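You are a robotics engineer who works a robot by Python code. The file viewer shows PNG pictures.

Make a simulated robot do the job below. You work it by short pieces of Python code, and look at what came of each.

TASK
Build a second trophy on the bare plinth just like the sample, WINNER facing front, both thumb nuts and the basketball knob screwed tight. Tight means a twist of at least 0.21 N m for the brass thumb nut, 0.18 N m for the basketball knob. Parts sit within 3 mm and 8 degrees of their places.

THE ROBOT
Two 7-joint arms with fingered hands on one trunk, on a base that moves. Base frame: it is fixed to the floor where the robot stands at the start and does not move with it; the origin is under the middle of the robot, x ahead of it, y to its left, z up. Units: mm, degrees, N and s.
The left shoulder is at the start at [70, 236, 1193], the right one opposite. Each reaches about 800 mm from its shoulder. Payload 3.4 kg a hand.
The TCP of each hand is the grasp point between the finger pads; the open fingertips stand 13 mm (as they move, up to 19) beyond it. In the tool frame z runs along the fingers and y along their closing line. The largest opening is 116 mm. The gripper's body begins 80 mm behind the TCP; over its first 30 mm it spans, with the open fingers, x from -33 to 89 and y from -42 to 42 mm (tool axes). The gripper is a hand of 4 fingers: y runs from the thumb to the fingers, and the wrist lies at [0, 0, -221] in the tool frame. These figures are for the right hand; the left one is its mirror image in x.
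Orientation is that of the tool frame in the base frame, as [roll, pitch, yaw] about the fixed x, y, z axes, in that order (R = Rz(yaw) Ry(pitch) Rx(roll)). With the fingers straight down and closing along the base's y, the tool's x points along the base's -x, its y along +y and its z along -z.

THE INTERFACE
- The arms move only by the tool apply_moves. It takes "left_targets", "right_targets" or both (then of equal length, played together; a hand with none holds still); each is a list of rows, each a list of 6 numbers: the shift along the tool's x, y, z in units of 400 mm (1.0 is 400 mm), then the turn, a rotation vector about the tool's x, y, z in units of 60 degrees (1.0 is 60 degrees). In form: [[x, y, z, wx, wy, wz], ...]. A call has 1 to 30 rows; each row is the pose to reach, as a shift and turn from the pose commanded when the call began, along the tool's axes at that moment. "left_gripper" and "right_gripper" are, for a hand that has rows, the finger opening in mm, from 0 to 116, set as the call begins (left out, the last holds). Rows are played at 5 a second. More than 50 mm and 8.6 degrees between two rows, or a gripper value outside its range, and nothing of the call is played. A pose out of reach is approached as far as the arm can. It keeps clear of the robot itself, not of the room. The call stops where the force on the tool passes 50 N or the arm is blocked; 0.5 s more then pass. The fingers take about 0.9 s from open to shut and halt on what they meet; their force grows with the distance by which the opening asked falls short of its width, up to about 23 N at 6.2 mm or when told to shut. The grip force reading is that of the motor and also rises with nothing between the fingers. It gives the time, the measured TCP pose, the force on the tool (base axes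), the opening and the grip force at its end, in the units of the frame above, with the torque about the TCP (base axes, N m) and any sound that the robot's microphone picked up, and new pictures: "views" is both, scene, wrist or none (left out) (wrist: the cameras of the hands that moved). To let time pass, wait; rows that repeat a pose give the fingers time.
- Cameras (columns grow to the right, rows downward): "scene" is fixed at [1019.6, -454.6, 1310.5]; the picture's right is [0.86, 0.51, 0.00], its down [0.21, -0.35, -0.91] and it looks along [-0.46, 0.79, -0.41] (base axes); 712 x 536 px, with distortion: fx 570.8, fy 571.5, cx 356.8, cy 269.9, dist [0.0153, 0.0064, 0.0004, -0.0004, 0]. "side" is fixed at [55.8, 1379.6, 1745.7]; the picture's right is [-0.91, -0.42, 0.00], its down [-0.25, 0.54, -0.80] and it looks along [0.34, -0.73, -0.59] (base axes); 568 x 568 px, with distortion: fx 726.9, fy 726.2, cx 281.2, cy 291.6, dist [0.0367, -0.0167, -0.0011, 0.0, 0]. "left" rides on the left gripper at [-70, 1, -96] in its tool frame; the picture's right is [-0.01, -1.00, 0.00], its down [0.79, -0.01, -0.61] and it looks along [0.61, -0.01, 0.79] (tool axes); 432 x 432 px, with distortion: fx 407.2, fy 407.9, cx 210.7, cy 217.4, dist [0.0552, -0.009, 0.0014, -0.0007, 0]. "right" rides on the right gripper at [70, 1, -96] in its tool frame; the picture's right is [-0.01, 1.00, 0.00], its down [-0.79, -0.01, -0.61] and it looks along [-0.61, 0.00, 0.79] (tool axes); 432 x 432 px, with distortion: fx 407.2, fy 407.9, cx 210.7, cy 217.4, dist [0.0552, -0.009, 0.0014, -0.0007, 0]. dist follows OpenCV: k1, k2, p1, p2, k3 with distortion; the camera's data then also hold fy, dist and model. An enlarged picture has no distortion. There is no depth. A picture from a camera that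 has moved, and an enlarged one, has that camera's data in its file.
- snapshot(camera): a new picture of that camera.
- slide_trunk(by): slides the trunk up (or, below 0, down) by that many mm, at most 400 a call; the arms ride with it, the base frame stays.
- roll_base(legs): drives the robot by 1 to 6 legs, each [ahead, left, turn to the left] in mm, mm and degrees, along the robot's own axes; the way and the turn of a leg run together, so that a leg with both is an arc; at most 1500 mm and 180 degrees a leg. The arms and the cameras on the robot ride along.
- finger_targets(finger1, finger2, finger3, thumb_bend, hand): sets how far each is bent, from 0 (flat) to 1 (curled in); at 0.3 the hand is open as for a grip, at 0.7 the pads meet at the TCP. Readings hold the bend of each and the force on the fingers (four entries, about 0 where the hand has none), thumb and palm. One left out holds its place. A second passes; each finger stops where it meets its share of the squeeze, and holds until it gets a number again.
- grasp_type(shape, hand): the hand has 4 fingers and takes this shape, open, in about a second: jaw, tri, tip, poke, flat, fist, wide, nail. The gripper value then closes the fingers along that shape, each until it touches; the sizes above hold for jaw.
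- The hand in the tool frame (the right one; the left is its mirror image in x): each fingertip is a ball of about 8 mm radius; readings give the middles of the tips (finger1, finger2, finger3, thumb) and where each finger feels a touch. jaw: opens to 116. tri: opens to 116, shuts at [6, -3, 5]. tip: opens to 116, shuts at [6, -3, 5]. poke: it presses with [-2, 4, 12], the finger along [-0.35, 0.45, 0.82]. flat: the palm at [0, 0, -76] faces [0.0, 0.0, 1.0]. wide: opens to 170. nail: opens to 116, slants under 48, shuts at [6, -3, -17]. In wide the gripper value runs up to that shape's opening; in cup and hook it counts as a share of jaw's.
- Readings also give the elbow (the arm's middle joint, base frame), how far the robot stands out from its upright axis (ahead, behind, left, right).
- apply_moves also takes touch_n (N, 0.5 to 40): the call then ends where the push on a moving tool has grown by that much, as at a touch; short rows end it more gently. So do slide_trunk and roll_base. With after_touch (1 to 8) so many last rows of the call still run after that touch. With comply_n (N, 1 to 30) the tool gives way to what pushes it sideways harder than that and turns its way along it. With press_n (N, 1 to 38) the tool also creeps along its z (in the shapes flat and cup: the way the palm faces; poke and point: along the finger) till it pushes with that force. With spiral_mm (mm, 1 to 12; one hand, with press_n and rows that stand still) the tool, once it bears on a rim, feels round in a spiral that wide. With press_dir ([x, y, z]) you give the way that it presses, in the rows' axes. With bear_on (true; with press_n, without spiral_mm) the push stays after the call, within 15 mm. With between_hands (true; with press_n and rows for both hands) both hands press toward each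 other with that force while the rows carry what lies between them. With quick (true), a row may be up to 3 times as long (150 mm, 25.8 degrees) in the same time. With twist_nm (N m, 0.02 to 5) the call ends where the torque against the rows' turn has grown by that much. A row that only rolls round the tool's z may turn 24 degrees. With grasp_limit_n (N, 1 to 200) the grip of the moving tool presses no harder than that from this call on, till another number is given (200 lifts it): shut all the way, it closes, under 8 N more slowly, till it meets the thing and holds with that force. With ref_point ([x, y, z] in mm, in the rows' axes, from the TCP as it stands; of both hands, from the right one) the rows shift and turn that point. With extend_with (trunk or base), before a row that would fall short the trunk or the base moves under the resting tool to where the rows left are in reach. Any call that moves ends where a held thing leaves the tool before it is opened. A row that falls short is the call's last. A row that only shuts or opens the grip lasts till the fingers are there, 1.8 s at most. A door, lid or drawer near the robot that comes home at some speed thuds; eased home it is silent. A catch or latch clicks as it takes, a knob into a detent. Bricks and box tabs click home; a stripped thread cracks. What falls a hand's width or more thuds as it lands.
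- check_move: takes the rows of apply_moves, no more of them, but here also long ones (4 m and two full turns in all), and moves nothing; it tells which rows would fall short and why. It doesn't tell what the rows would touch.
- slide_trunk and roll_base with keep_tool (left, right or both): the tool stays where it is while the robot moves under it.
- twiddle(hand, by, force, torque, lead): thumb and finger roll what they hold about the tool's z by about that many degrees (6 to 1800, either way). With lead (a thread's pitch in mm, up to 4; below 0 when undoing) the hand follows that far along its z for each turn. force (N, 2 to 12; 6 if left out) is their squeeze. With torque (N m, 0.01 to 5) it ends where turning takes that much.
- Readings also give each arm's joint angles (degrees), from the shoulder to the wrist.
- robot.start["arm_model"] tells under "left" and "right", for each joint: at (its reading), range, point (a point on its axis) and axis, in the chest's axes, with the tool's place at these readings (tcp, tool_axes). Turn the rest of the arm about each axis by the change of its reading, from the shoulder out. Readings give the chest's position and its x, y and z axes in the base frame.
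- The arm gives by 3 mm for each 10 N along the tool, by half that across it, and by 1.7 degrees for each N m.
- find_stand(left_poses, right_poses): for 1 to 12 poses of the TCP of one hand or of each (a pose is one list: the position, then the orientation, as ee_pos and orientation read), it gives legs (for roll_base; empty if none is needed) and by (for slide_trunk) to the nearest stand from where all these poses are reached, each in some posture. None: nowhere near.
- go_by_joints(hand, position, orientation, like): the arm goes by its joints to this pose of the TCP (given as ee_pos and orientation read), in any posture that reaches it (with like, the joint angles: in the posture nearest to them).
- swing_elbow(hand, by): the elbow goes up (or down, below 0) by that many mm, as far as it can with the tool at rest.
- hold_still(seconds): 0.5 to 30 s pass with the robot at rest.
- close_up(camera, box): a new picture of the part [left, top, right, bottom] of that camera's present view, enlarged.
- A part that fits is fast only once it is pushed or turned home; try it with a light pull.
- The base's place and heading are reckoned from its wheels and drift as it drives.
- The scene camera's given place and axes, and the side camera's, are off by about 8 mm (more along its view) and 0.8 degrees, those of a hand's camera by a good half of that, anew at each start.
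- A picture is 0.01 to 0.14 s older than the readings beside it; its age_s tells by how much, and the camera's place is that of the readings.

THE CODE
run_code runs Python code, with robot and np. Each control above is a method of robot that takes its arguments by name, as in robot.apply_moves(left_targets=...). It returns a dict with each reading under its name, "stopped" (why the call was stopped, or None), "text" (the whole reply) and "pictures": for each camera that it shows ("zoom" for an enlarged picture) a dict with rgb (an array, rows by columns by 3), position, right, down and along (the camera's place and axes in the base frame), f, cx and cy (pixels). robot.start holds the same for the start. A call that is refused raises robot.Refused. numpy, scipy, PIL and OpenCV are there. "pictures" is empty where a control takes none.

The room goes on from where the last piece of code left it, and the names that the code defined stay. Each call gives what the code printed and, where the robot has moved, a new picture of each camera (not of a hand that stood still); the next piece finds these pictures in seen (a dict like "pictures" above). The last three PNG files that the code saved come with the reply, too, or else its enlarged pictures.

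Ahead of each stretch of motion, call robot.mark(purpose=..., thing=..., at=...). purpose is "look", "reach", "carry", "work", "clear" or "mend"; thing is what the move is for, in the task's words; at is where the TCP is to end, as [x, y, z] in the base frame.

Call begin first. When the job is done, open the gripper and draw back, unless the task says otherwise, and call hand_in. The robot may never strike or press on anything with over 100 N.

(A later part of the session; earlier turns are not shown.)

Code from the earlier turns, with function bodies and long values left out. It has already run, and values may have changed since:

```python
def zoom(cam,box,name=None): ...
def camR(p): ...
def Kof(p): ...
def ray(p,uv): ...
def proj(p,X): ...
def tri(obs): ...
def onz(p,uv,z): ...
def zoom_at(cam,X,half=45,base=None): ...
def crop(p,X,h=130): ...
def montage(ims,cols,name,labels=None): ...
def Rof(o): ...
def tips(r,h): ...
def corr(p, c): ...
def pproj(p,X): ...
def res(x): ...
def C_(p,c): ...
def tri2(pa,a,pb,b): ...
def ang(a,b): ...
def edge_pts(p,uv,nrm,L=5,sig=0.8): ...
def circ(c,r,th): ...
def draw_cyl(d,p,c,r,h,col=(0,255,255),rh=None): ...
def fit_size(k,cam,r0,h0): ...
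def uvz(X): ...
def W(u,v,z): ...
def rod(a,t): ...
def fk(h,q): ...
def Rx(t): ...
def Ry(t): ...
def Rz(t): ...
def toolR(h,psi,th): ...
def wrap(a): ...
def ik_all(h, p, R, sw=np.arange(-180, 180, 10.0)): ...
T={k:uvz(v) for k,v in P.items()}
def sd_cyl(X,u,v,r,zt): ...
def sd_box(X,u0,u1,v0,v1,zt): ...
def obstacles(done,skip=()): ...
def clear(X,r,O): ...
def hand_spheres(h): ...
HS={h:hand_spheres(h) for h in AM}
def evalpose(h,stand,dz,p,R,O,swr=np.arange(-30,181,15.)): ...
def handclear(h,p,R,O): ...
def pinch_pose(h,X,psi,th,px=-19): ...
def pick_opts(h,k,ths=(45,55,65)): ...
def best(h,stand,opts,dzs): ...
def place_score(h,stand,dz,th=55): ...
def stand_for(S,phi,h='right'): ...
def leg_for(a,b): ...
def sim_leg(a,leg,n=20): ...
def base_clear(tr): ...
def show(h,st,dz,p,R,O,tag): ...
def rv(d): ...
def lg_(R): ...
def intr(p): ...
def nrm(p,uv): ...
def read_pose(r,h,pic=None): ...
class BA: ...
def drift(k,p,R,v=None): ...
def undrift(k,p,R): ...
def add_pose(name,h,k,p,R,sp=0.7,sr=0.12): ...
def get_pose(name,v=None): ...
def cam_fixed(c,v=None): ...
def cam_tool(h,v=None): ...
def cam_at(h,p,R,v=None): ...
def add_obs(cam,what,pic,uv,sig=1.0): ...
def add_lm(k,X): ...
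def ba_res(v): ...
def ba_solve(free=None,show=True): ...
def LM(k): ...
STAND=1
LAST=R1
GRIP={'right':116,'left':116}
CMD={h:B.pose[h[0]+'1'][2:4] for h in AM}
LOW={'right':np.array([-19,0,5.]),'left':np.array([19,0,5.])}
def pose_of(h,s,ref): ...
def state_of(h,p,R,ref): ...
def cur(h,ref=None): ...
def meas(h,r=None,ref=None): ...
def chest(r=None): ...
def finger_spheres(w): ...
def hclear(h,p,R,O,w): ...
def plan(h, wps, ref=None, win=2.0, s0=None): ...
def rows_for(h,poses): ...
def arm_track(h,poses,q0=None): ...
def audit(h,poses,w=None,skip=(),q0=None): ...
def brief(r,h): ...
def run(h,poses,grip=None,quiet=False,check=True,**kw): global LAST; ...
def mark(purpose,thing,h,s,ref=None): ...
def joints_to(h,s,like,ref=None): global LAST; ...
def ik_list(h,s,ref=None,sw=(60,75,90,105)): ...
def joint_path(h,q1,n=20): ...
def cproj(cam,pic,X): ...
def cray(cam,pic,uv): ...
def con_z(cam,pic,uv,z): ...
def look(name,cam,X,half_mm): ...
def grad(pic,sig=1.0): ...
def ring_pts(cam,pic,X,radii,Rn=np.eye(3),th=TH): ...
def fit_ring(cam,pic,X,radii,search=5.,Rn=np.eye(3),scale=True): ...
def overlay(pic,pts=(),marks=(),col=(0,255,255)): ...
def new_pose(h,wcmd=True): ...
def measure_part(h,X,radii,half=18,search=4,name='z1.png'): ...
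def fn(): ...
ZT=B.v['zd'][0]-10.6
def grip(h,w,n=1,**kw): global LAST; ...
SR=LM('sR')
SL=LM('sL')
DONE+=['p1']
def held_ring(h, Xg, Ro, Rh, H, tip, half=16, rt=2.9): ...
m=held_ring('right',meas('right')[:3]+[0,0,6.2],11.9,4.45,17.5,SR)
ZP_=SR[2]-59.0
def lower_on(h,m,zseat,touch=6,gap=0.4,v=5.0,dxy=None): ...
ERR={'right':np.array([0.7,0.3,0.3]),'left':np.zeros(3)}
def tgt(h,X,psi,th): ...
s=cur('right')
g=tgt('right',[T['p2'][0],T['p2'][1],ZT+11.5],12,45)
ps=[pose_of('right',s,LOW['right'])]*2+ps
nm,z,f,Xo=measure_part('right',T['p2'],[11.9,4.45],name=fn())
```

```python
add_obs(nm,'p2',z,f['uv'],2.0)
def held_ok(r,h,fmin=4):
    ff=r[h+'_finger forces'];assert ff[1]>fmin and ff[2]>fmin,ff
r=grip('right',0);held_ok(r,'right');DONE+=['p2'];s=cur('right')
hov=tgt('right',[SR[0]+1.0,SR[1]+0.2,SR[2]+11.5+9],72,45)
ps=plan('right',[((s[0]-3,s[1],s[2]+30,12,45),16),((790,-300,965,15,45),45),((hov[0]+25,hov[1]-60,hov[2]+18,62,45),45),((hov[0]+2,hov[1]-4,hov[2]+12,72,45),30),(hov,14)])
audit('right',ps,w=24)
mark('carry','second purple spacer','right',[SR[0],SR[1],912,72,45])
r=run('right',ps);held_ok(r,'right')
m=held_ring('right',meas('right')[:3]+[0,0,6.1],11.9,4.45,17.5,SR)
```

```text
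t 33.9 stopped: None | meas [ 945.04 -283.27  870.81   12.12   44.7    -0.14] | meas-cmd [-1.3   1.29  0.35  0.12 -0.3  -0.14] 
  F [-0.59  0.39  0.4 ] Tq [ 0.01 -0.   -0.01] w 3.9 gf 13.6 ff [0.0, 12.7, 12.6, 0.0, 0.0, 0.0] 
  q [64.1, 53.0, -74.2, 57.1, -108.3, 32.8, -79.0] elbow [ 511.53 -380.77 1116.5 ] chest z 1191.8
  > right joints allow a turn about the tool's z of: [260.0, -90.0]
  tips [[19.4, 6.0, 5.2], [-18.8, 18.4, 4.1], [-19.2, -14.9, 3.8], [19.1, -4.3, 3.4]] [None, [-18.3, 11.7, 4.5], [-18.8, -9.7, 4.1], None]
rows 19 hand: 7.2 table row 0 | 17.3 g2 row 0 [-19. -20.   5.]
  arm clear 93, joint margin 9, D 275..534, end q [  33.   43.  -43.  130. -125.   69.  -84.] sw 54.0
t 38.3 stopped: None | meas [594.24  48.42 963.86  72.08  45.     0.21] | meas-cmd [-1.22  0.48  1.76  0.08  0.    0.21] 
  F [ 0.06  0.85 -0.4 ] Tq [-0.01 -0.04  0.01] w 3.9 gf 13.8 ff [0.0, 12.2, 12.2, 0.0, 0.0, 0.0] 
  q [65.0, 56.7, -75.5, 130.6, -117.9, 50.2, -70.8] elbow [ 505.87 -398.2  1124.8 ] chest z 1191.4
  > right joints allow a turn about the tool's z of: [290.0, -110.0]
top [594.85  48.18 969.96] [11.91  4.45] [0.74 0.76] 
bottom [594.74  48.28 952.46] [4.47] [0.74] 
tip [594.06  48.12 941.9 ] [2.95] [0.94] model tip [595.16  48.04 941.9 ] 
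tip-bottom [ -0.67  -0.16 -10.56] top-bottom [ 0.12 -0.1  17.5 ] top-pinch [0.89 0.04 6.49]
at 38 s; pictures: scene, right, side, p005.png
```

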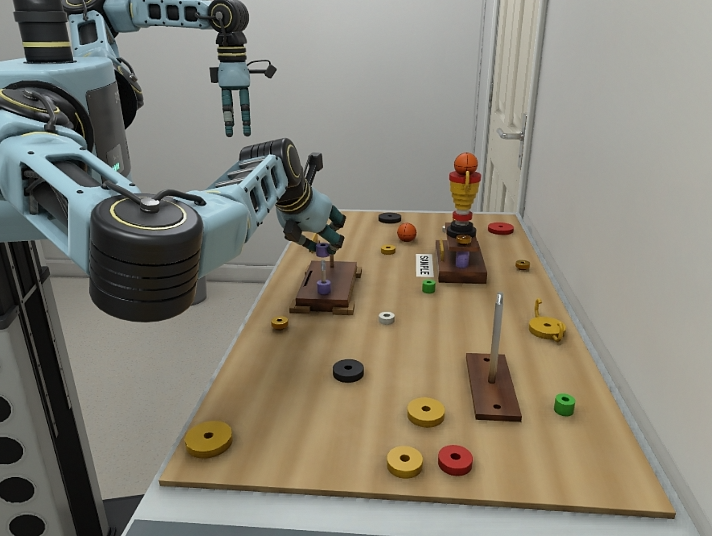

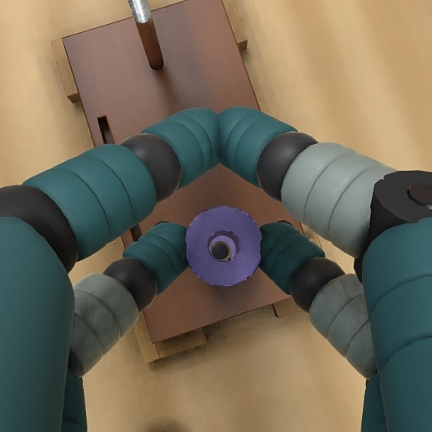

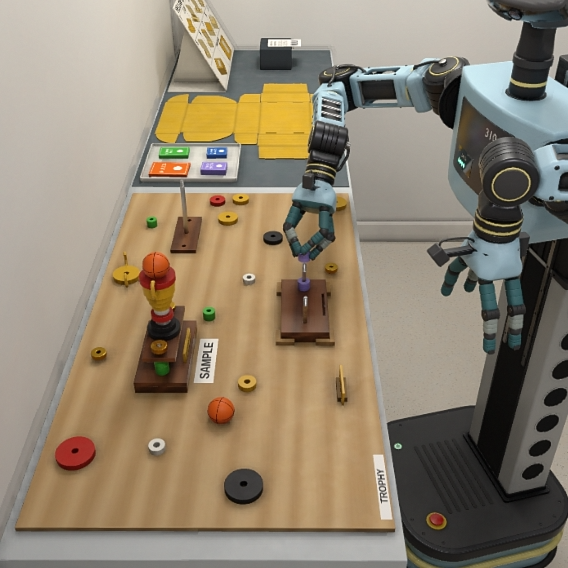

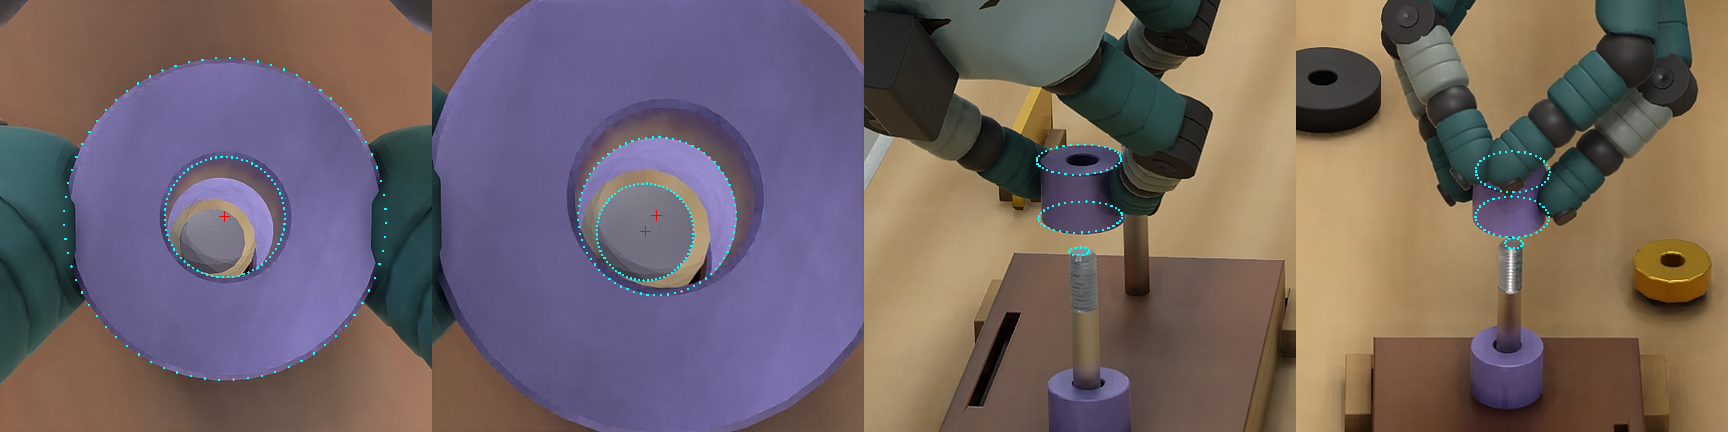

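```python
add_obs(m['nm'],'sR',m['z2'],m['ft']['uv'],3.0)
r=lower_on('right',m,ZP_+17.7);assert not r['stopped']
s=cur('right');g=tgt('right',[T['g1'][0],T['g1'][1],ZT+11.5],62,45)
ps=plan('right',[((s[0],s[1]-3,958,72,45),22),((s[0]+50,s[1],975,68,45),40),((g[0]-25,g[1]-15,g[2]+65,62,45),45),((g[0]-2,g[1]-3,g[2]+28,62,45),30),(g,12)])
ps=[pose_of('right',s,LOW['right'])]*2+ps
audit('right',ps[2:],w=44,skip=['g1'])
```

```text
rows 11 hand: 20.3 plinth row 10 | 80.4 nut1 row 10 [-19. -33. -37.]
  arm clear 162, joint margin 14, D 297..310, end q [  57.   55.  -78.  127. -126.   46.  -72.] sw 78.0
t 41.0 stopped: None | meas [594.47  48.9  911.64  72.01  45.1    0.14] | meas-cmd [-0.32  1.12  1.    0.01  0.1   0.14] 
  F [ 0.27 -0.13  2.1 ] Tq [-0.    0.01  0.02] w 3.9 gf 13.9 ff [0.1, 12.9, 12.6, 0.0, 0.1, 0.1] 
  q [59.7, 55.8, -80.2, 127.2, -126.2, 44.2, -70.7] elbow [ 497.49 -393.21 1108.3 ] chest z 1193.7
  > right joints allow a turn about the tool's z of: [300.0, -170.0]
rows 13 hand: 3.2 table row 12 | 14.3 sR row 2 [-19. -30.   5.]
  arm clear 112, joint margin 15, D 302..493, end q [  68.   28.  -84.   75. -108.   36.  -89.] sw 81.0
at 41 s; pictures: scene, right, side
```

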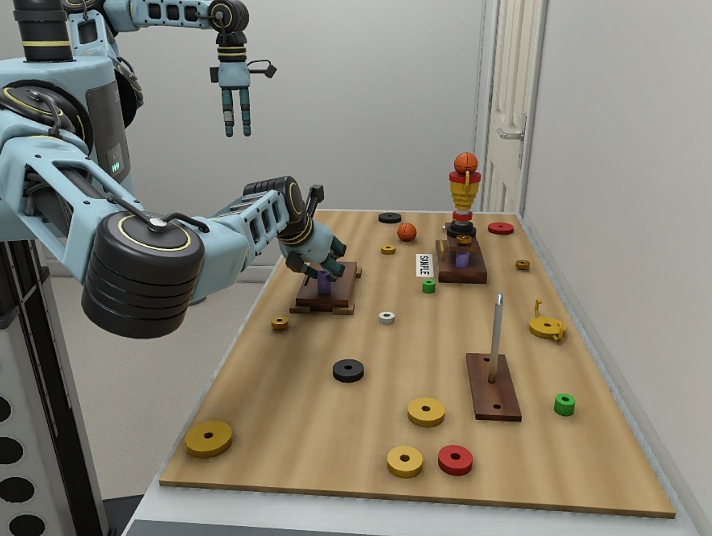

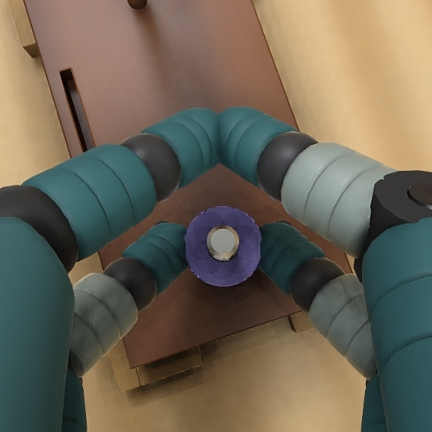

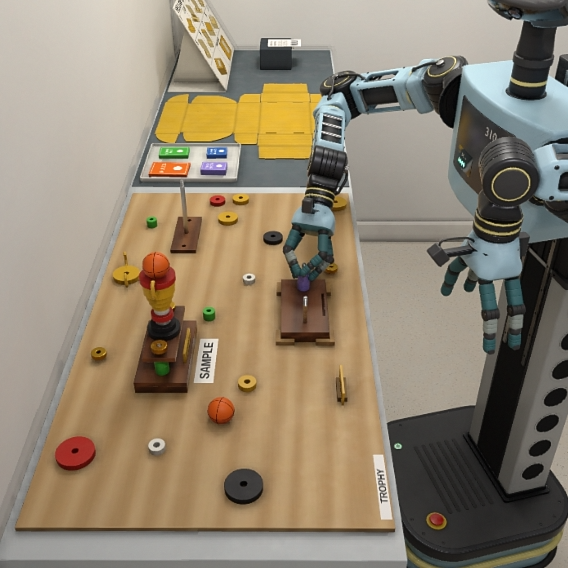

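```python
mark('clear','second purple spacer','right',s);r=grip('right',44)
mark('reach','green spacer','right',g)
r=run('right',ps[2:])
nm,z,f,Xo=measure_part('right',T['g1'],[11.9,4.45],name=fn())
for psi in(45,55,65,75,90): print(psi,hclear('right',*pose_of('right',[SL[0],SL[1],894,psi,45],LOW['right']),obstacles(DONE,['sL','plinth']),44))
```

```text
t 42.0 stopped: None | meas [593.86  47.6  910.96  72.08  45.     0.21] | meas-cmd [-0.92 -0.18  0.32  0.08  0.    0.21] 
  F [-0.16  0.85 -0.5 ] Tq [-0.02 -0.    0.  ] w 44.2 gf 0.0 ff [0.0, 0.0, 0.1, 0.1, 0.0, 0.0] 
  q [59.6, 55.9, -80.3, 127.2, -126.2, 44.1, -70.7] elbow [ 498.17 -395.07 1107.7 ] chest z 1193.6
  > right joints allow a turn about the tool's z of: [300.0, -170.0]
  tips [[19.1, 30.4, 5.2], [-18.5, 30.6, 4.6], [-19.1, -29.9, 5.3], [19.1, -30.3, 5.1]] None
t 45.0 stopped: None | meas [779.49 114.62 870.39  62.05  44.8   -0.21] | meas-cmd [ 0.11 -0.17 -0.07  0.05 -0.2  -0.21] 
  F [ 0.41 -0.3  -0.3 ] Tq [ 0.05 -0.01  0.  ] w 44.1 gf 0.0 ff [0.0, 0.0, 0.1, 0.0, 0.0, 0.0] 
  q [63.9, 27.8, -77.6, 76.0, -112.4, 39.1, -90.2] elbow [ 545.69 -268.95 1088.2 ] chest z 1193.7
  > right joints allow a turn about the tool's z of: [300.0, -90.0]
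radii [11.82  4.42] [1.   0.86] seen [779.35 114.79 876.83] pinch [779.38 114.92 870.05] part-pinch [-0.04 -0.14  6.78]
45 (np.float64(26.736616304628456), 'table', array([-19., -30.,   5.]))
55 (np.float64(26.736616304628456), 'table', array([-19., -30.,   5.]))
65 (np.float64(24.96368686446378), 'sR', array([-18.,  27., -93.]))
75 (np.float64(16.1521063338132), 'sR', array([ -42.,    0., -102.]))
90 (np.float64(4.792180356763868), 'sR', array([ -42.,    0., -102.]))
at 45 s; pictures: scene, right, side, p006.png
```

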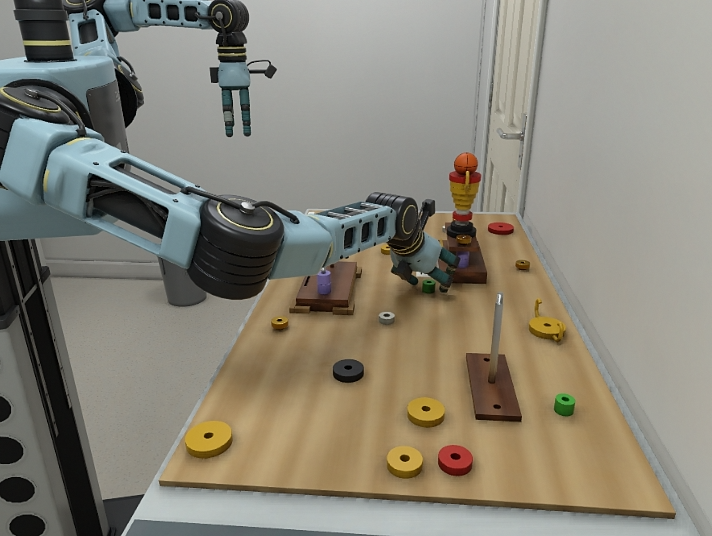

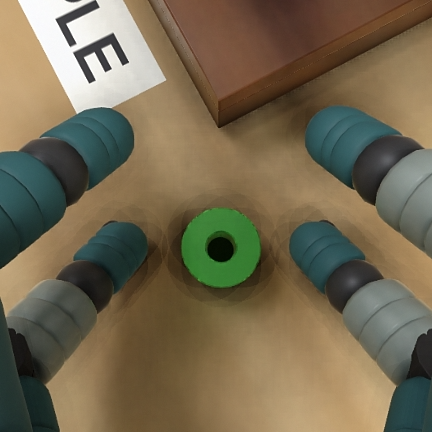

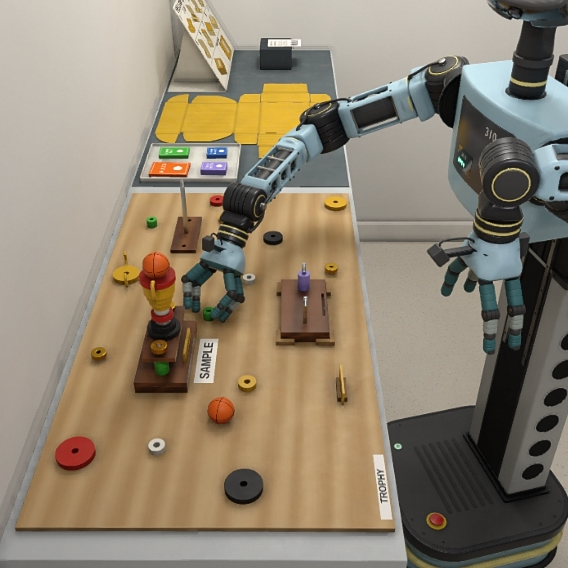

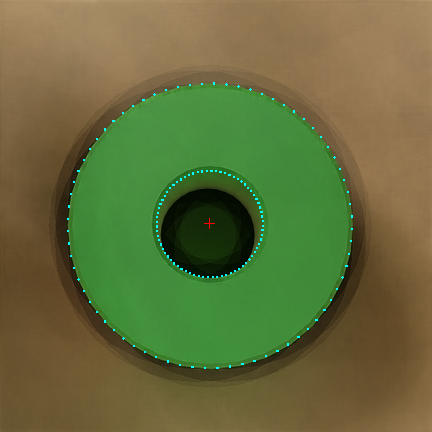

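```python
add_obs(nm,'g1',z,f['uv'],2.0);ERR['right']=np.array([0.0,0.4,0.5])
r=grip('right',0);held_ok(r,'right');DONE+=['g1'];s=cur('right')
hov=tgt('right',[SL[0],SL[1],SL[2]+11+9],60,45)
ps=plan('right',[((s[0]-3,s[1]-2,s[2]+30,62,45),16),((s[0]-70,s[1]+10,hov[2]+12,61,45),42),((hov[0]+6,hov[1]-1,hov[2]+12,60,45),40),(hov,14)])
audit('right',ps,w=24)
mark('carry','green spacer','right',[SL[0],SL[1],894,60,45])
r=run('right',ps);held_ok(r,'right')
m=held_ring('right',meas('right')[:3]+[0,0,6.7],11.9,4.45,17.5,SL)
```

```text
t 47.4 stopped: None | meas [779.36 114.57 870.29  62.05  44.8   -0.21] | meas-cmd [-0.02 -0.22 -0.17  0.05 -0.2  -0.21] 
  F [-0.74  0.78  0.  ] Tq [ 0.   -0.01 -0.02] w 4.1 gf 14.0 ff [0.0, 12.6, 12.6, 0.1, 0.0, 0.0] 
  q [63.9, 27.8, -77.7, 76.1, -112.4, 39.1, -90.1] elbow [ 545.69 -268.95 1088.2 ] chest z 1193.7
  > right joints allow a turn about the tool's z of: [300.0, -90.0]
  tips [[18.2, 5.9, 3.8], [-18.9, 15.0, 5.2], [-19.6, -17.0, 4.2], [19.6, -4.2, 4.1]] [None, [-19.4, 11.5, 4.5], [-19.2, -10.6, 3.9], None]
rows 10 hand: 7.4 table row 0 | 17.3 sL row 9 [-19. -20.   5.]
  arm clear 115, joint margin 26, D 351..490, end q [  70.   29.  -82.  117. -138.   63.  -43.] sw 75.0
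t 50.0 stopped: None | meas [594.83 158.19 961.59  60.13  44.8    0.07] | meas-cmd [-0.13  0.65  0.42  0.13 -0.2   0.07] 
  F [-0.75 -0.2   0.4 ] Tq [-0.    0.01  0.  ] w 4.5 gf 13.9 ff [0.0, 12.5, 12.7, 0.0, 0.0, 0.0] 
  q [67.9, 28.9, -79.8, 117.4, -138.3, 64.3, -44.4] elbow [ 551.34 -272.68 1098.1 ] chest z 1193.4
  > right joints allow a turn about the tool's z of: [260.0, -220.0]
top [594.19 158.49 968.29] [11.9   4.46] [0.82 0.92] 
bottom [593.95 158.86 950.79] [4.24] [0.38] 
tip [594.55 158.76 941.68] [2.95] [1.] model tip [594.96 157.94 941.68] 
tip-bottom [ 0.61 -0.1  -9.12] top-bottom [ 0.25 -0.37 17.5 ] top-pinch [-0.9  -0.34  7.08]
at 50 s; pictures: scene, right, side, p007.png
```

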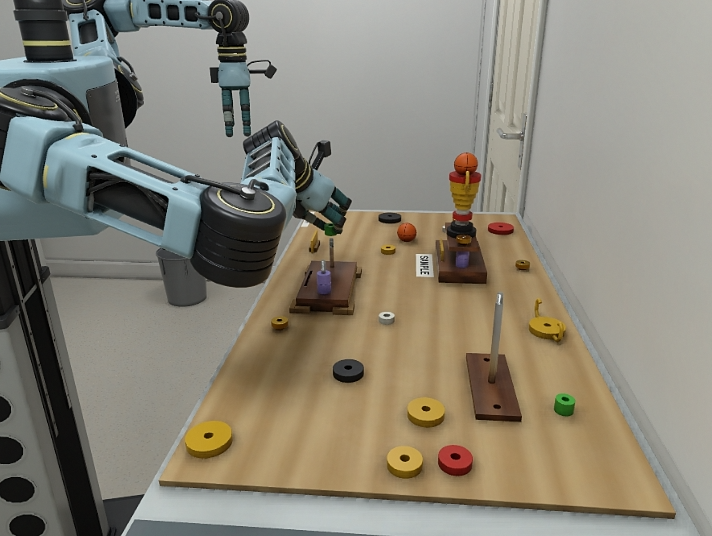

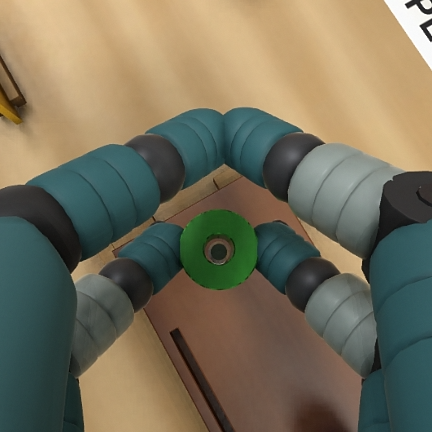

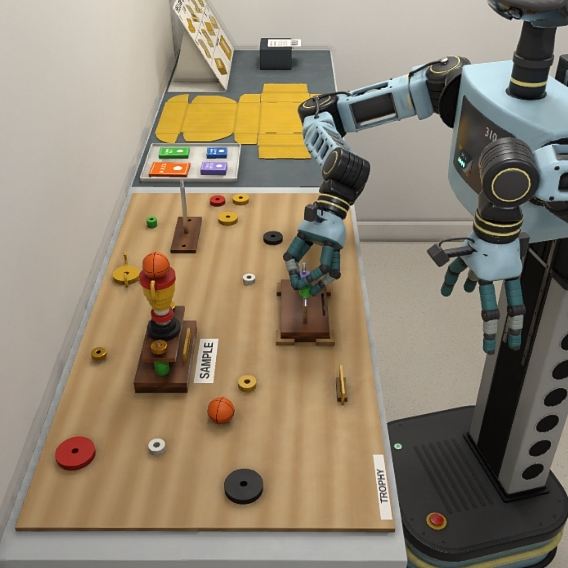

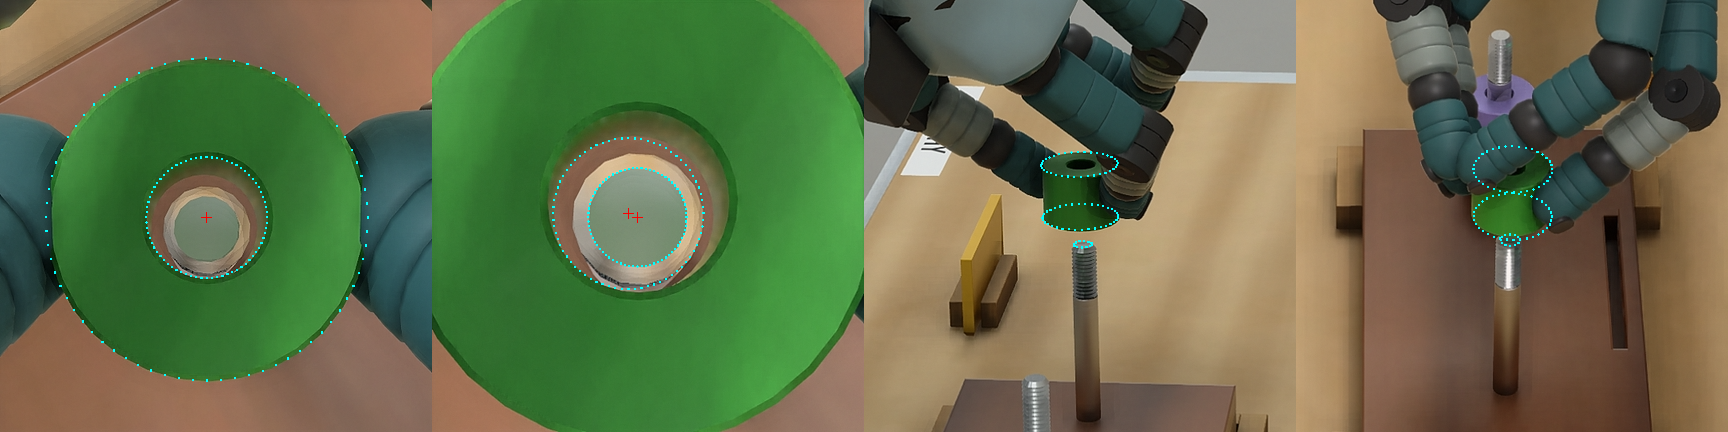

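```python
add_obs(m['nm'],'sL',m['z2'],m['ft']['uv'],3.0)
r=lower_on('right',m,ZP_-0.1,dxy=(0.45,0.15));assert not r['stopped']
s=cur('right');mark('clear','green spacer','right',s);r=grip('right',44)
g=tgt('right',[T['g2'][0],T['g2'][1],ZT+11.5],32,45)
ps=plan('right',[((s[0],s[1]-2,965,60,45),24),((s[0]+50,s[1]-50,1000,55,45),45),((850,-150,1045,36,45),45),((g[0]-3,g[1]-8,1020,32,45),45),((g[0]-1,g[1]-2,g[2]+30,32,45),42),(g,12)])
audit('right',ps,w=44,skip=['g2'])
```

```text
rows 14 hand: 3.3 plinth row 13 | 100.1 plate row 13 [ 19. -20.   5.]
  arm clear 135, joint margin 16, D 352..369, end q [  61.   28.  -85.  113. -148.   57.  -43.] sw 72.0
t 52.2 stopped: stopped in row 8 (right hand): the force on the tool changed by as much as was asked; the commanded pose now lies on the row's line, as far along as the tool got | meas [595.55 160.49 935.19  60.13  44.8    0.07] | meas-cmd [0. 0. 0. 0. 0. 0.] 
  F [0.57 0.51 0.6 ] Tq [-0.01  0.    0.  ] w 4.5 gf 13.5 ff [0.1, 12.9, 12.8, 0.0, 0.1, 0.1] 
  q [65.2, 28.9, -81.8, 115.9, -142.0, 61.7, -44.2] elbow [ 546.08 -273.33 1092.3 ] chest z 1193.1
  > right joints allow a turn about the tool's z of: [260.0, -210.0]
  > stopped in row 8 (right hand): the force on the tool changed by as much as was asked; the commanded pose now lies on the row's line, as far along as the tool got
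Traceback (most recent call last):
  File "code44", line 2, in <module>
    r=lower_on('right',m,ZP_-0.1,dxy=(0.45,0.15));assert not r['stopped']
                                                         ^^^^^^^^^^^^^^^^
AssertionError
at 52 s; pictures: scene, right, side
```

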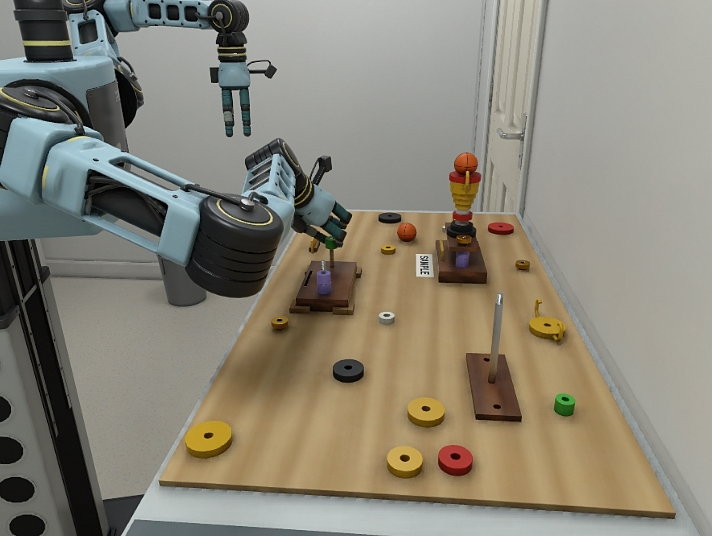

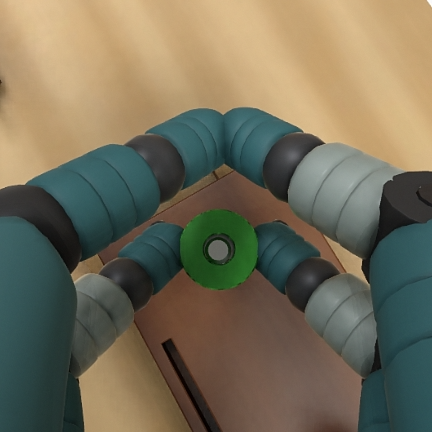

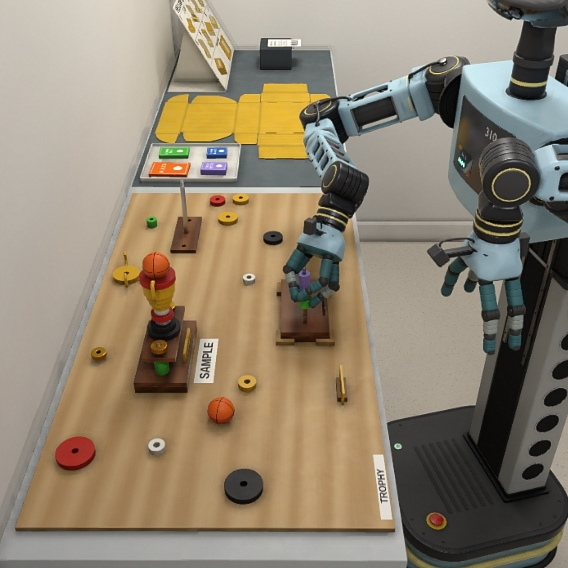

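```python
s=meas('right');c0=np.array(hov+[0.]);c0[:2]+=[0.45,0.15];c0[2]=s[2]-0.4;CMD['right']=undrift(STAND,*pose_of('right',c0,LOW['right']))
nm,pic=new_pose('right');pt,Rt=get_pose(nm);cam=cam_at('right',pt,Rt);Xg=pt+Rt@LOW['right']+[-0.9,-0.3,7]
z=look('right',cam,Xg,14);f=fit_ring(cam,z,Xg,[11.9,4.45],3,scale=False);ft=fit_ring(cam,z,SL,[2.9],3,scale=False)
print(con_z(cam,z,f['uv'],Xg[2]),con_z(cam,z,ft['uv'],SL[2]),f['radii'],ft['radii'])
ims=[overlay(z,np.concatenate([f['pts'],ft['pts']]))]
for c in('scene','side'):
    cf=cam_fixed(c);zz=look(c,cf,SL,30);u,v=cproj(cf,zz,SL-[0,0,10]);ims.append(overlay(zz,ring_pts(cf,zz,np.array([SL[0],SL[1],Xg[2]-17.5]),[11.9])[0][::2]).crop((int(u-216),int(v-216),int(u+216),int(v+216))))
montage(ims,3,fn())
```

```text
[594.71 159.68 942.14] [594.32 159.56 941.68] [11.91  4.43] [2.97]
at 52 s; pictures: p008.png
```

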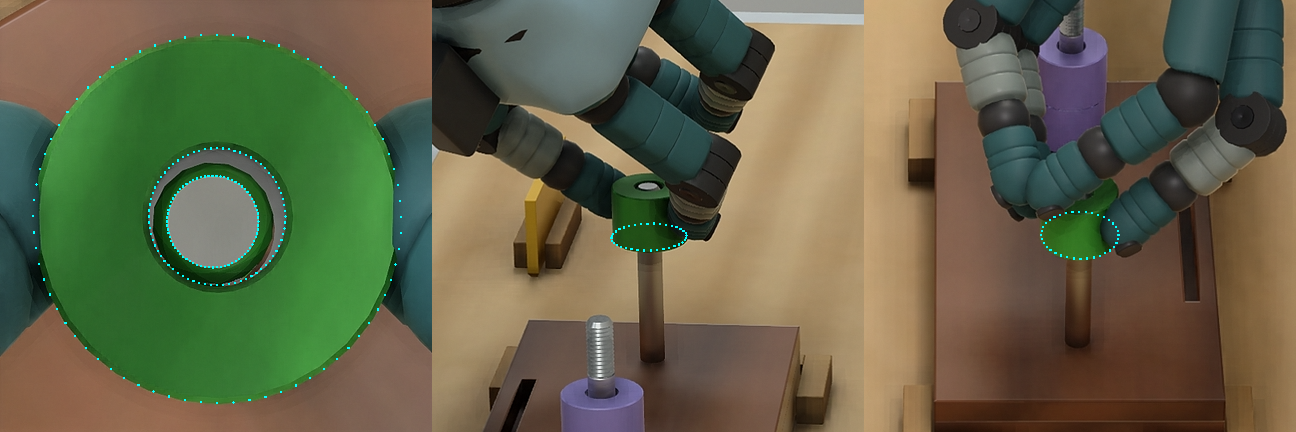

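```python
def run(h,poses,grip=None,quiet=False,check=True,**kw):
    global LAST
    for a_ in range(0,len(poses),30):
        ps=poses[a_:a_+30];rows=rows_for(h,ps)
        if check:
            c=robot.check_move(**{h+'_targets':rows})
            if not c['text'].startswith('every row is in reach'): print(c['text']);raise RuntimeError('not in reach')
        args={h+'_targets':rows};args.update(kw)
        if grip is not None: args[h+'_gripper']=float(grip);GRIP[h]=grip
        start=drift(STAND,*CMD[h]);r=robot.apply_moves(**args);LAST=r
        if any(k in kw for k in('press_n','comply_n')): CMD[h]=read_pose(r,h)
        elif r['stopped'] and "on the row's line" in r['stopped']:
            pm,Rm=drift(STAND,*read_pose(r,h));pm=pm-ERR[h];L=[start]+list(ps);cand=[]
            for (pa,Ra),(pb,Rb_) in zip(L[:-1],L[1:]):
                for t in np.linspace(0,1,21):
                    p=pa+(pb-pa)*t;R=rv(lg_(Rb_@Ra.T)*t)@Ra;cand.append((np.linalg.norm(p-pm)**2+(3*np.linalg.norm(lg_(R@Rm.T)))**2,p,R))
            _,p,R=min(cand,key=lambda x:x[0]);CMD[h]=undrift(STAND,p,R)
        elif r['stopped']: CMD[h]=read_pose(r,h)
        else: CMD[h]=undrift(STAND,*ps[-1])
        if not quiet or r['stopped']: brief(r,h)
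        if r['stopped']: break
    return r
s=cur('right');a_=s+[-0.35,-0.1,-4,0,0,0];b_=a_.copy();b_[2]=s[2]-(942.1-17.5-ZP_)+0.6
r=run('right',plan('right',[(a_,5),(b_,5)],win=0.6),touch_n=9);assert not r['stopped']
s=cur('right');mark('clear','green spacer','right',s);r=grip('right',44)
g=tgt('right',[T['g2'][0],T['g2'][1],ZT+11.5],32,45)
ps=plan('right',[((s[0],s[1]-2,965,60,45),24),((s[0]+50,s[1]-50,1000,55,45),45),((850,-150,1045,36,45),45),((g[0]-3,g[1]-8,1020,32,45),45),((g[0]-1,g[1]-2,g[2]+30,32,45),42),(g,12)])
audit('right',ps,w=44,skip=['g2'])
```

```text
t 55.1 stopped: None | meas [594.46 159.02 894.19  60.23  44.8    0.07] | meas-cmd [-0.6   1.43  0.5   0.23 -0.2   0.07] 
  F [0.64 0.91 0.1 ] Tq [ 0.01 -0.   -0.01] w 4.5 gf 13.6 ff [0.0, 13.1, 12.9, 0.1, 0.1, 0.0] 
  q [61.0, 28.8, -84.6, 113.2, -147.6, 57.5, -43.5] elbow [ 538.55 -277.44 1072.1 ] chest z 1193.1
  > right joints allow a turn about the tool's z of: [250.0, -210.0]
t 56.1 stopped: None | meas [595.55 158.08 895.09  60.13  44.8    0.07] | meas-cmd [ 0.49  0.49  1.4   0.13 -0.2   0.07] 
  F [ 0.14 -0.17 -0.2 ] Tq [ 0.02  0.04 -0.02] w 44.7 gf 0.1 ff [0.0, 0.0, 0.0, 0.0, 0.0, 0.0] 
  q [60.9, 28.9, -84.6, 113.3, -147.6, 57.5, -43.5] elbow [ 538.55 -277.44 1072.1 ] chest z 1193.1
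  > right joints allow a turn about the tool's z of: [250.0, -210.0]
  tips [[19.2, 30.5, 5.8], [-20.1, 29.3, 3.8], [-19.1, -29.8, 4.3], [19.5, -29.6, 4.8]] None
rows 23 hand: 3.0 table row 22 | 16.6 sL row 2 [-19. -30.   5.]
  arm clear 79, joint margin 17, D 344..550, end q [  56.   43.  -50.   48.  -98.   43. -119.] sw 66.0
at 56 s; pictures: scene, right, side
```

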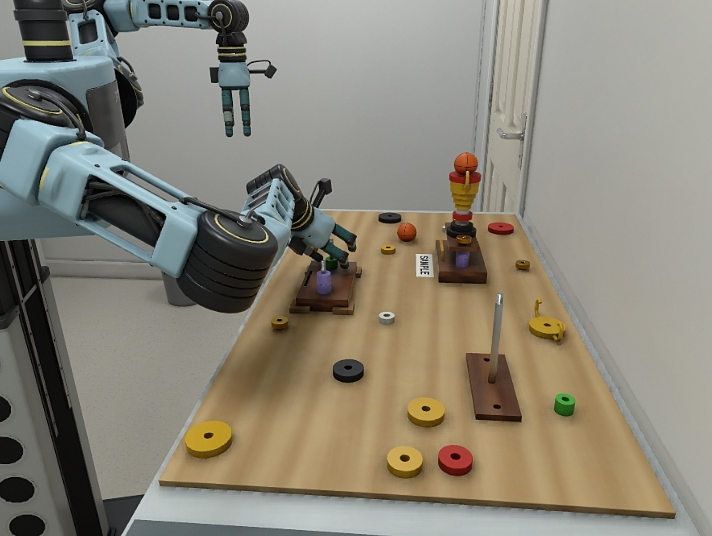

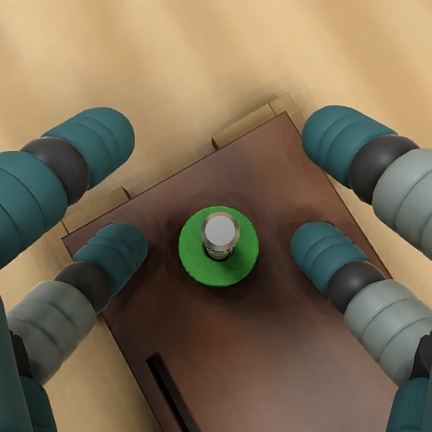

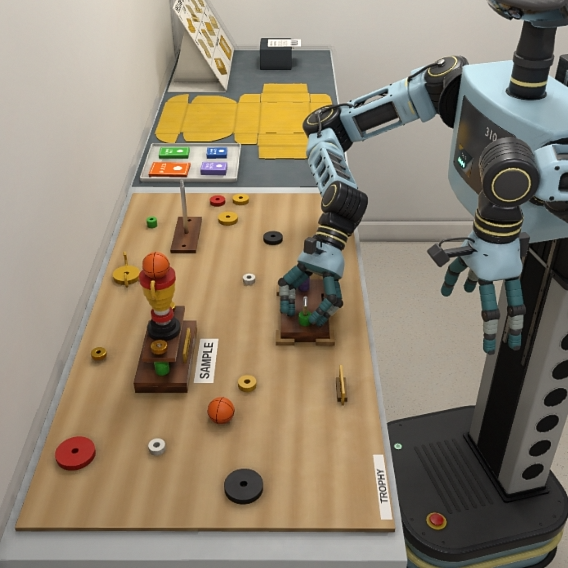

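```python
def dense(poses,k=4):
    out=[poses[0]]
    for (pa,Ra),(pb,Rb_) in zip(poses[:-1],poses[1:]):
        for t in np.linspace(0,1,k+1)[1:]: out.append((pa+(pb-pa)*t,rv(lg_(Rb_@Ra.T)*t)@Ra))
    return out
def audit(h,poses,w=None,skip=(),q0=None,held=None,extra=None):
    O=obstacles(DONE,skip);O.update(extra or {});w=GRIP[h] if w is None else w;dp=dense(poses);res={}
    S=np.concatenate([HS[h],finger_spheres(w)]+([np.array(held,float)] if held is not None else []))
    D=np.array([clear(p+S[:,:3]@R.T,S[:,3],O) for p,R in dp]);mn=D.min((0,1));names_=list(O)
    print('rows',len(poses),'hand:',', '.join('%s %.1f (row %.1f)'%(names_[j],mn[j],D[:,:,j].min(1).argmin()/4) for j in np.argsort(mn)[:5]))
    tr=arm_track(h,poses,q0)
    if any(x is None for x in tr): print('  model: out of reach at',[i for i,x in enumerate(tr) if x is None]);tr=[x for x in tr if x is not None]
    t=np.linspace(0,1,6)[:,None];ac=[clear(np.concatenate([x[1]+(x[2]-x[1])*t,x[2]+(x[3]-x[2])*t]),52,O).min() for x in tr]
    if tr: print('  arm clear %.0f, joint margin %.0f, D %.0f..%.0f, end q'%(min(ac),min(x[5] for x in tr),min(x[6] for x in tr),max(x[6] for x in tr)),np.round(tr[-1][0]),'sw',tr[-1][4])
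    return dict(zip(names_,mn))
def safe(c,lim=8,low=('table','plinth')):
    bad={k:round(v,1) for k,v in c.items() if v<(0 if k in low else lim)};assert not bad,bad
safe(audit('right',ps,w=44,skip=['g2']))
mark('reach','second green spacer','right',g)
r=run('right',ps)
nm,z,f,Xo=measure_part('right',T['g2'],[11.9,4.45],name=fn())
```

```text
rows 23 hand: table 3.0 (row 22.0), plinth 9.4 (row 0.0), sL 14.6 (row 2.5), deck 24.2 (row 22.0), sR 29.5 (row 0.0)
  arm clear 79, joint margin 17, D 344..550, end q [  56.   43.  -50.   48.  -98.   43. -119.] sw 66.0
t 61.9 stopped: None | meas [ 942.72 -227.81  870.24   32.09   45.1    -0.07] | meas-cmd [ 0.05  0.31 -0.02  0.09  0.1  -0.07] 
  F [-0.03 -0.54 -0.1 ] Tq [ 0.01 -0.    0.  ] w 44.7 gf 0.1 ff [0.0, 0.0, 0.0, 0.1, 0.0, 0.1] 
  q [60.3, 46.4, -62.3, 49.3, -88.9, 38.7, -118.1] elbow [ 521.18 -358.57 1100.3 ] chest z 1192.4
  > right joints allow a turn about the tool's z of: [290.0, -50.0]
radii [11.84  4.43] [1.   0.88] seen [ 941.16 -227.56  876.94] pinch [ 942.16 -227.97  869.46] part-pinch [-1.    0.42  7.47]
at 62 s; pictures: scene, right, side, p009.png
```

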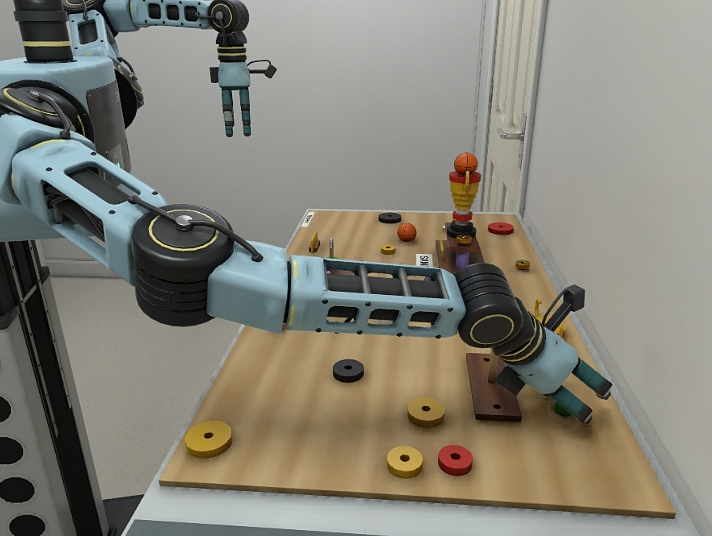

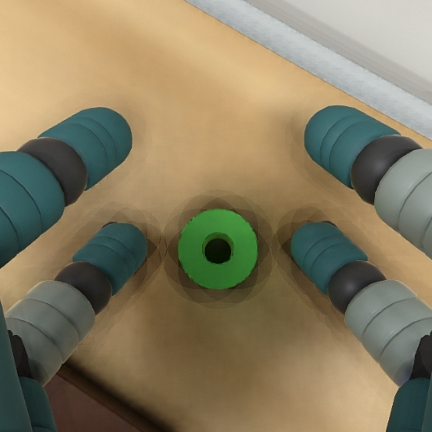

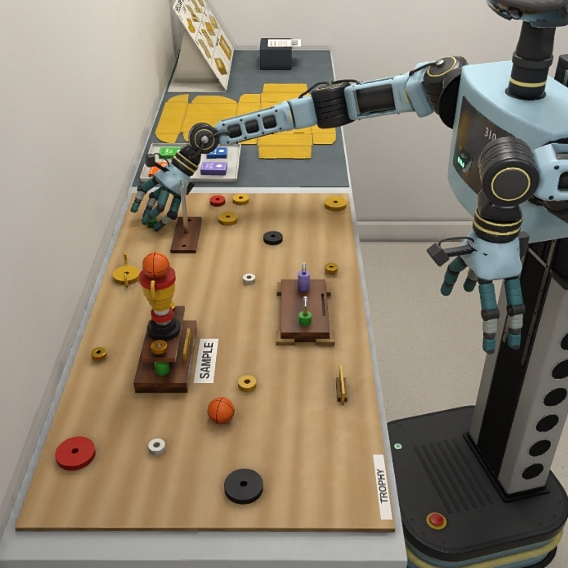

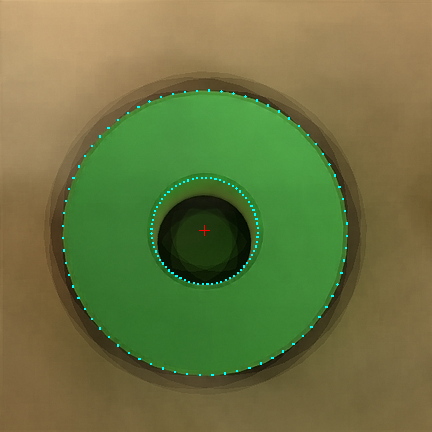

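```python
add_obs(nm,'g2',z,f['uv'],2.0)
r=grip('right',0);held_ok(r,'right');DONE+=['g2'];s=cur('right')
hov=tgt('right',[SL[0]+0.6,SL[1]+0.3,SL[2]+11+9],60,45)
ps=plan('right',[((s[0]-1,s[1]-1,s[2]+25,32,45),18),((s[0]-3,s[1]-8,1025,32,45),42),((850,-150,1052,36,45),45),((hov[0]+50,hov[1]-50,1005,55,45),45),((hov[0]+3,hov[1]-3,hov[2]+14,60,45),35),(hov,14)])
safe(audit('right',ps,w=24,held=[[-19-3,0,5+3,14]]),5)
mark('carry','second green spacer','right',[SL[0],SL[1],912,60,45])
r=run('right',ps);held_ok(r,'right')
m=held_ring('right',meas('right')[:3]+[0,0,6.7],11.9,4.45,17.5,SL)
```

```text
t 64.3 stopped: None | meas [ 942.76 -227.72  870.34   32.09   45.1    -0.07] | meas-cmd [ 0.09  0.4   0.08  0.09  0.1  -0.07] 
  F [0.26 0.32 0.4 ] Tq [-0.02 -0.05  0.01] w 3.7 gf 13.9 ff [0.0, 11.8, 11.7, 0.1, 0.0, 0.0] 
  q [60.3, 46.3, -62.4, 49.3, -89.0, 38.7, -118.1] elbow [ 521.18 -358.57 1100.3 ] chest z 1192.4
  > right joints allow a turn about the tool's z of: [290.0, -50.0]
  tips [[19.1, 6.1, 3.7], [-19.4, 15.2, 3.2], [-18.9, -16.8, 4.2], [19.0, -5.2, 3.5]] [None, [-18.3, 9.7, 4.4], [-19.1, -13.1, 4.1], None]
rows 20 hand: table -2.5 (row 0.0), sL 1.9 (row 19.0), rod 27.6 (row 6.5), deck 29.6 (row 0.0), wall 51.1 (row 0.0)
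  arm clear 80, joint margin 25, D 345..549, end q [  70.   29.  -82.  117. -138.   63.  -43.] sw 75.0
Traceback (most recent call last):
  File "code48", line 5, in <module>
    safe(audit('right',ps,w=24,held=[[-19-3,0,5+3,14]]),5)
    ~~~~^^^^^^^^^^^^^^^^^^^^^^^^^^^^^^^^^^^^^^^^^^^^^^^^^^
  File "code47", line 17, in safe
    bad={k:round(v,1) for k,v in c.items() if v<(0 if k in low else lim)};assert not bad,bad
                                                                                 ^^^^^^^
AssertionError: {'table': np.float64(-2.5), 'sL': np.float64(1.9)}
at 64 s; pictures: scene, right, side
```

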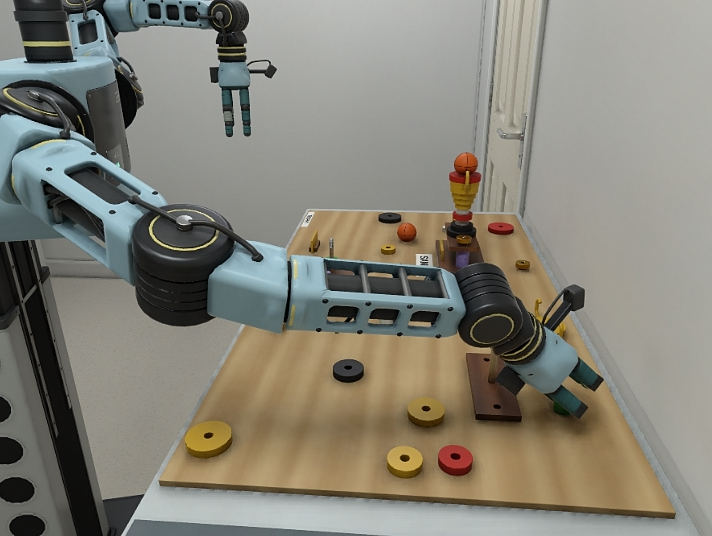

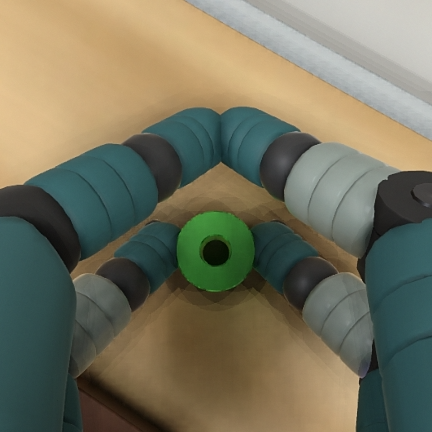

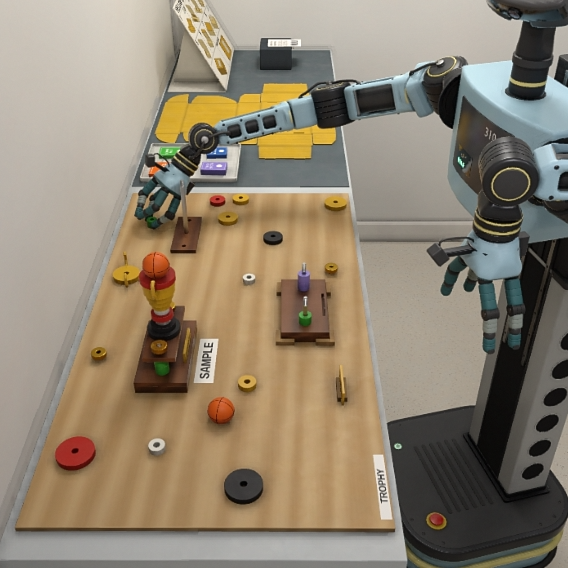

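```python
mark('carry','second green spacer','right',[SL[0],SL[1],912,60,45])
r=run('right',ps);held_ok(r,'right')
m=held_ring('right',meas('right')[:3]+[0,0,6.7],11.9,4.45,17.5,SL)
```

```text
t 69.7 stopped: None | meas [594.66 156.84 960.69  60.06  44.8    0.  ] | meas-cmd [-0.9  -1.   -0.48  0.06 -0.2   0.  ] 
  F [ 0.6  -0.61  0.4 ] Tq [-0.    0.04  0.  ] w 3.9 gf 14.0 ff [0.1, 12.1, 12.1, 0.0, 0.0, 0.0] 
  q [68.6, 29.2, -80.3, 118.0, -138.2, 64.4, -43.6] elbow [ 550.91 -273.37 1105.9 ] chest z 1192.0
  > right joints allow a turn about the tool's z of: [260.0, -220.0]
top [592.49 156.56 967.39] [11.92  4.47] [0.79 0.9 ] 
bottom [592.51 156.65 949.89] [4.37] [0.57] 
tip [594.18 157.76 941.68] [2.95] [0.93] model tip [594.96 157.94 941.68] 
tip-bottom [ 1.67  1.11 -8.22] top-bottom [-0.02 -0.09 17.5 ] top-pinch [-1.84 -0.19  6.88]
at 70 s; pictures: scene, right, side, p010.png
```

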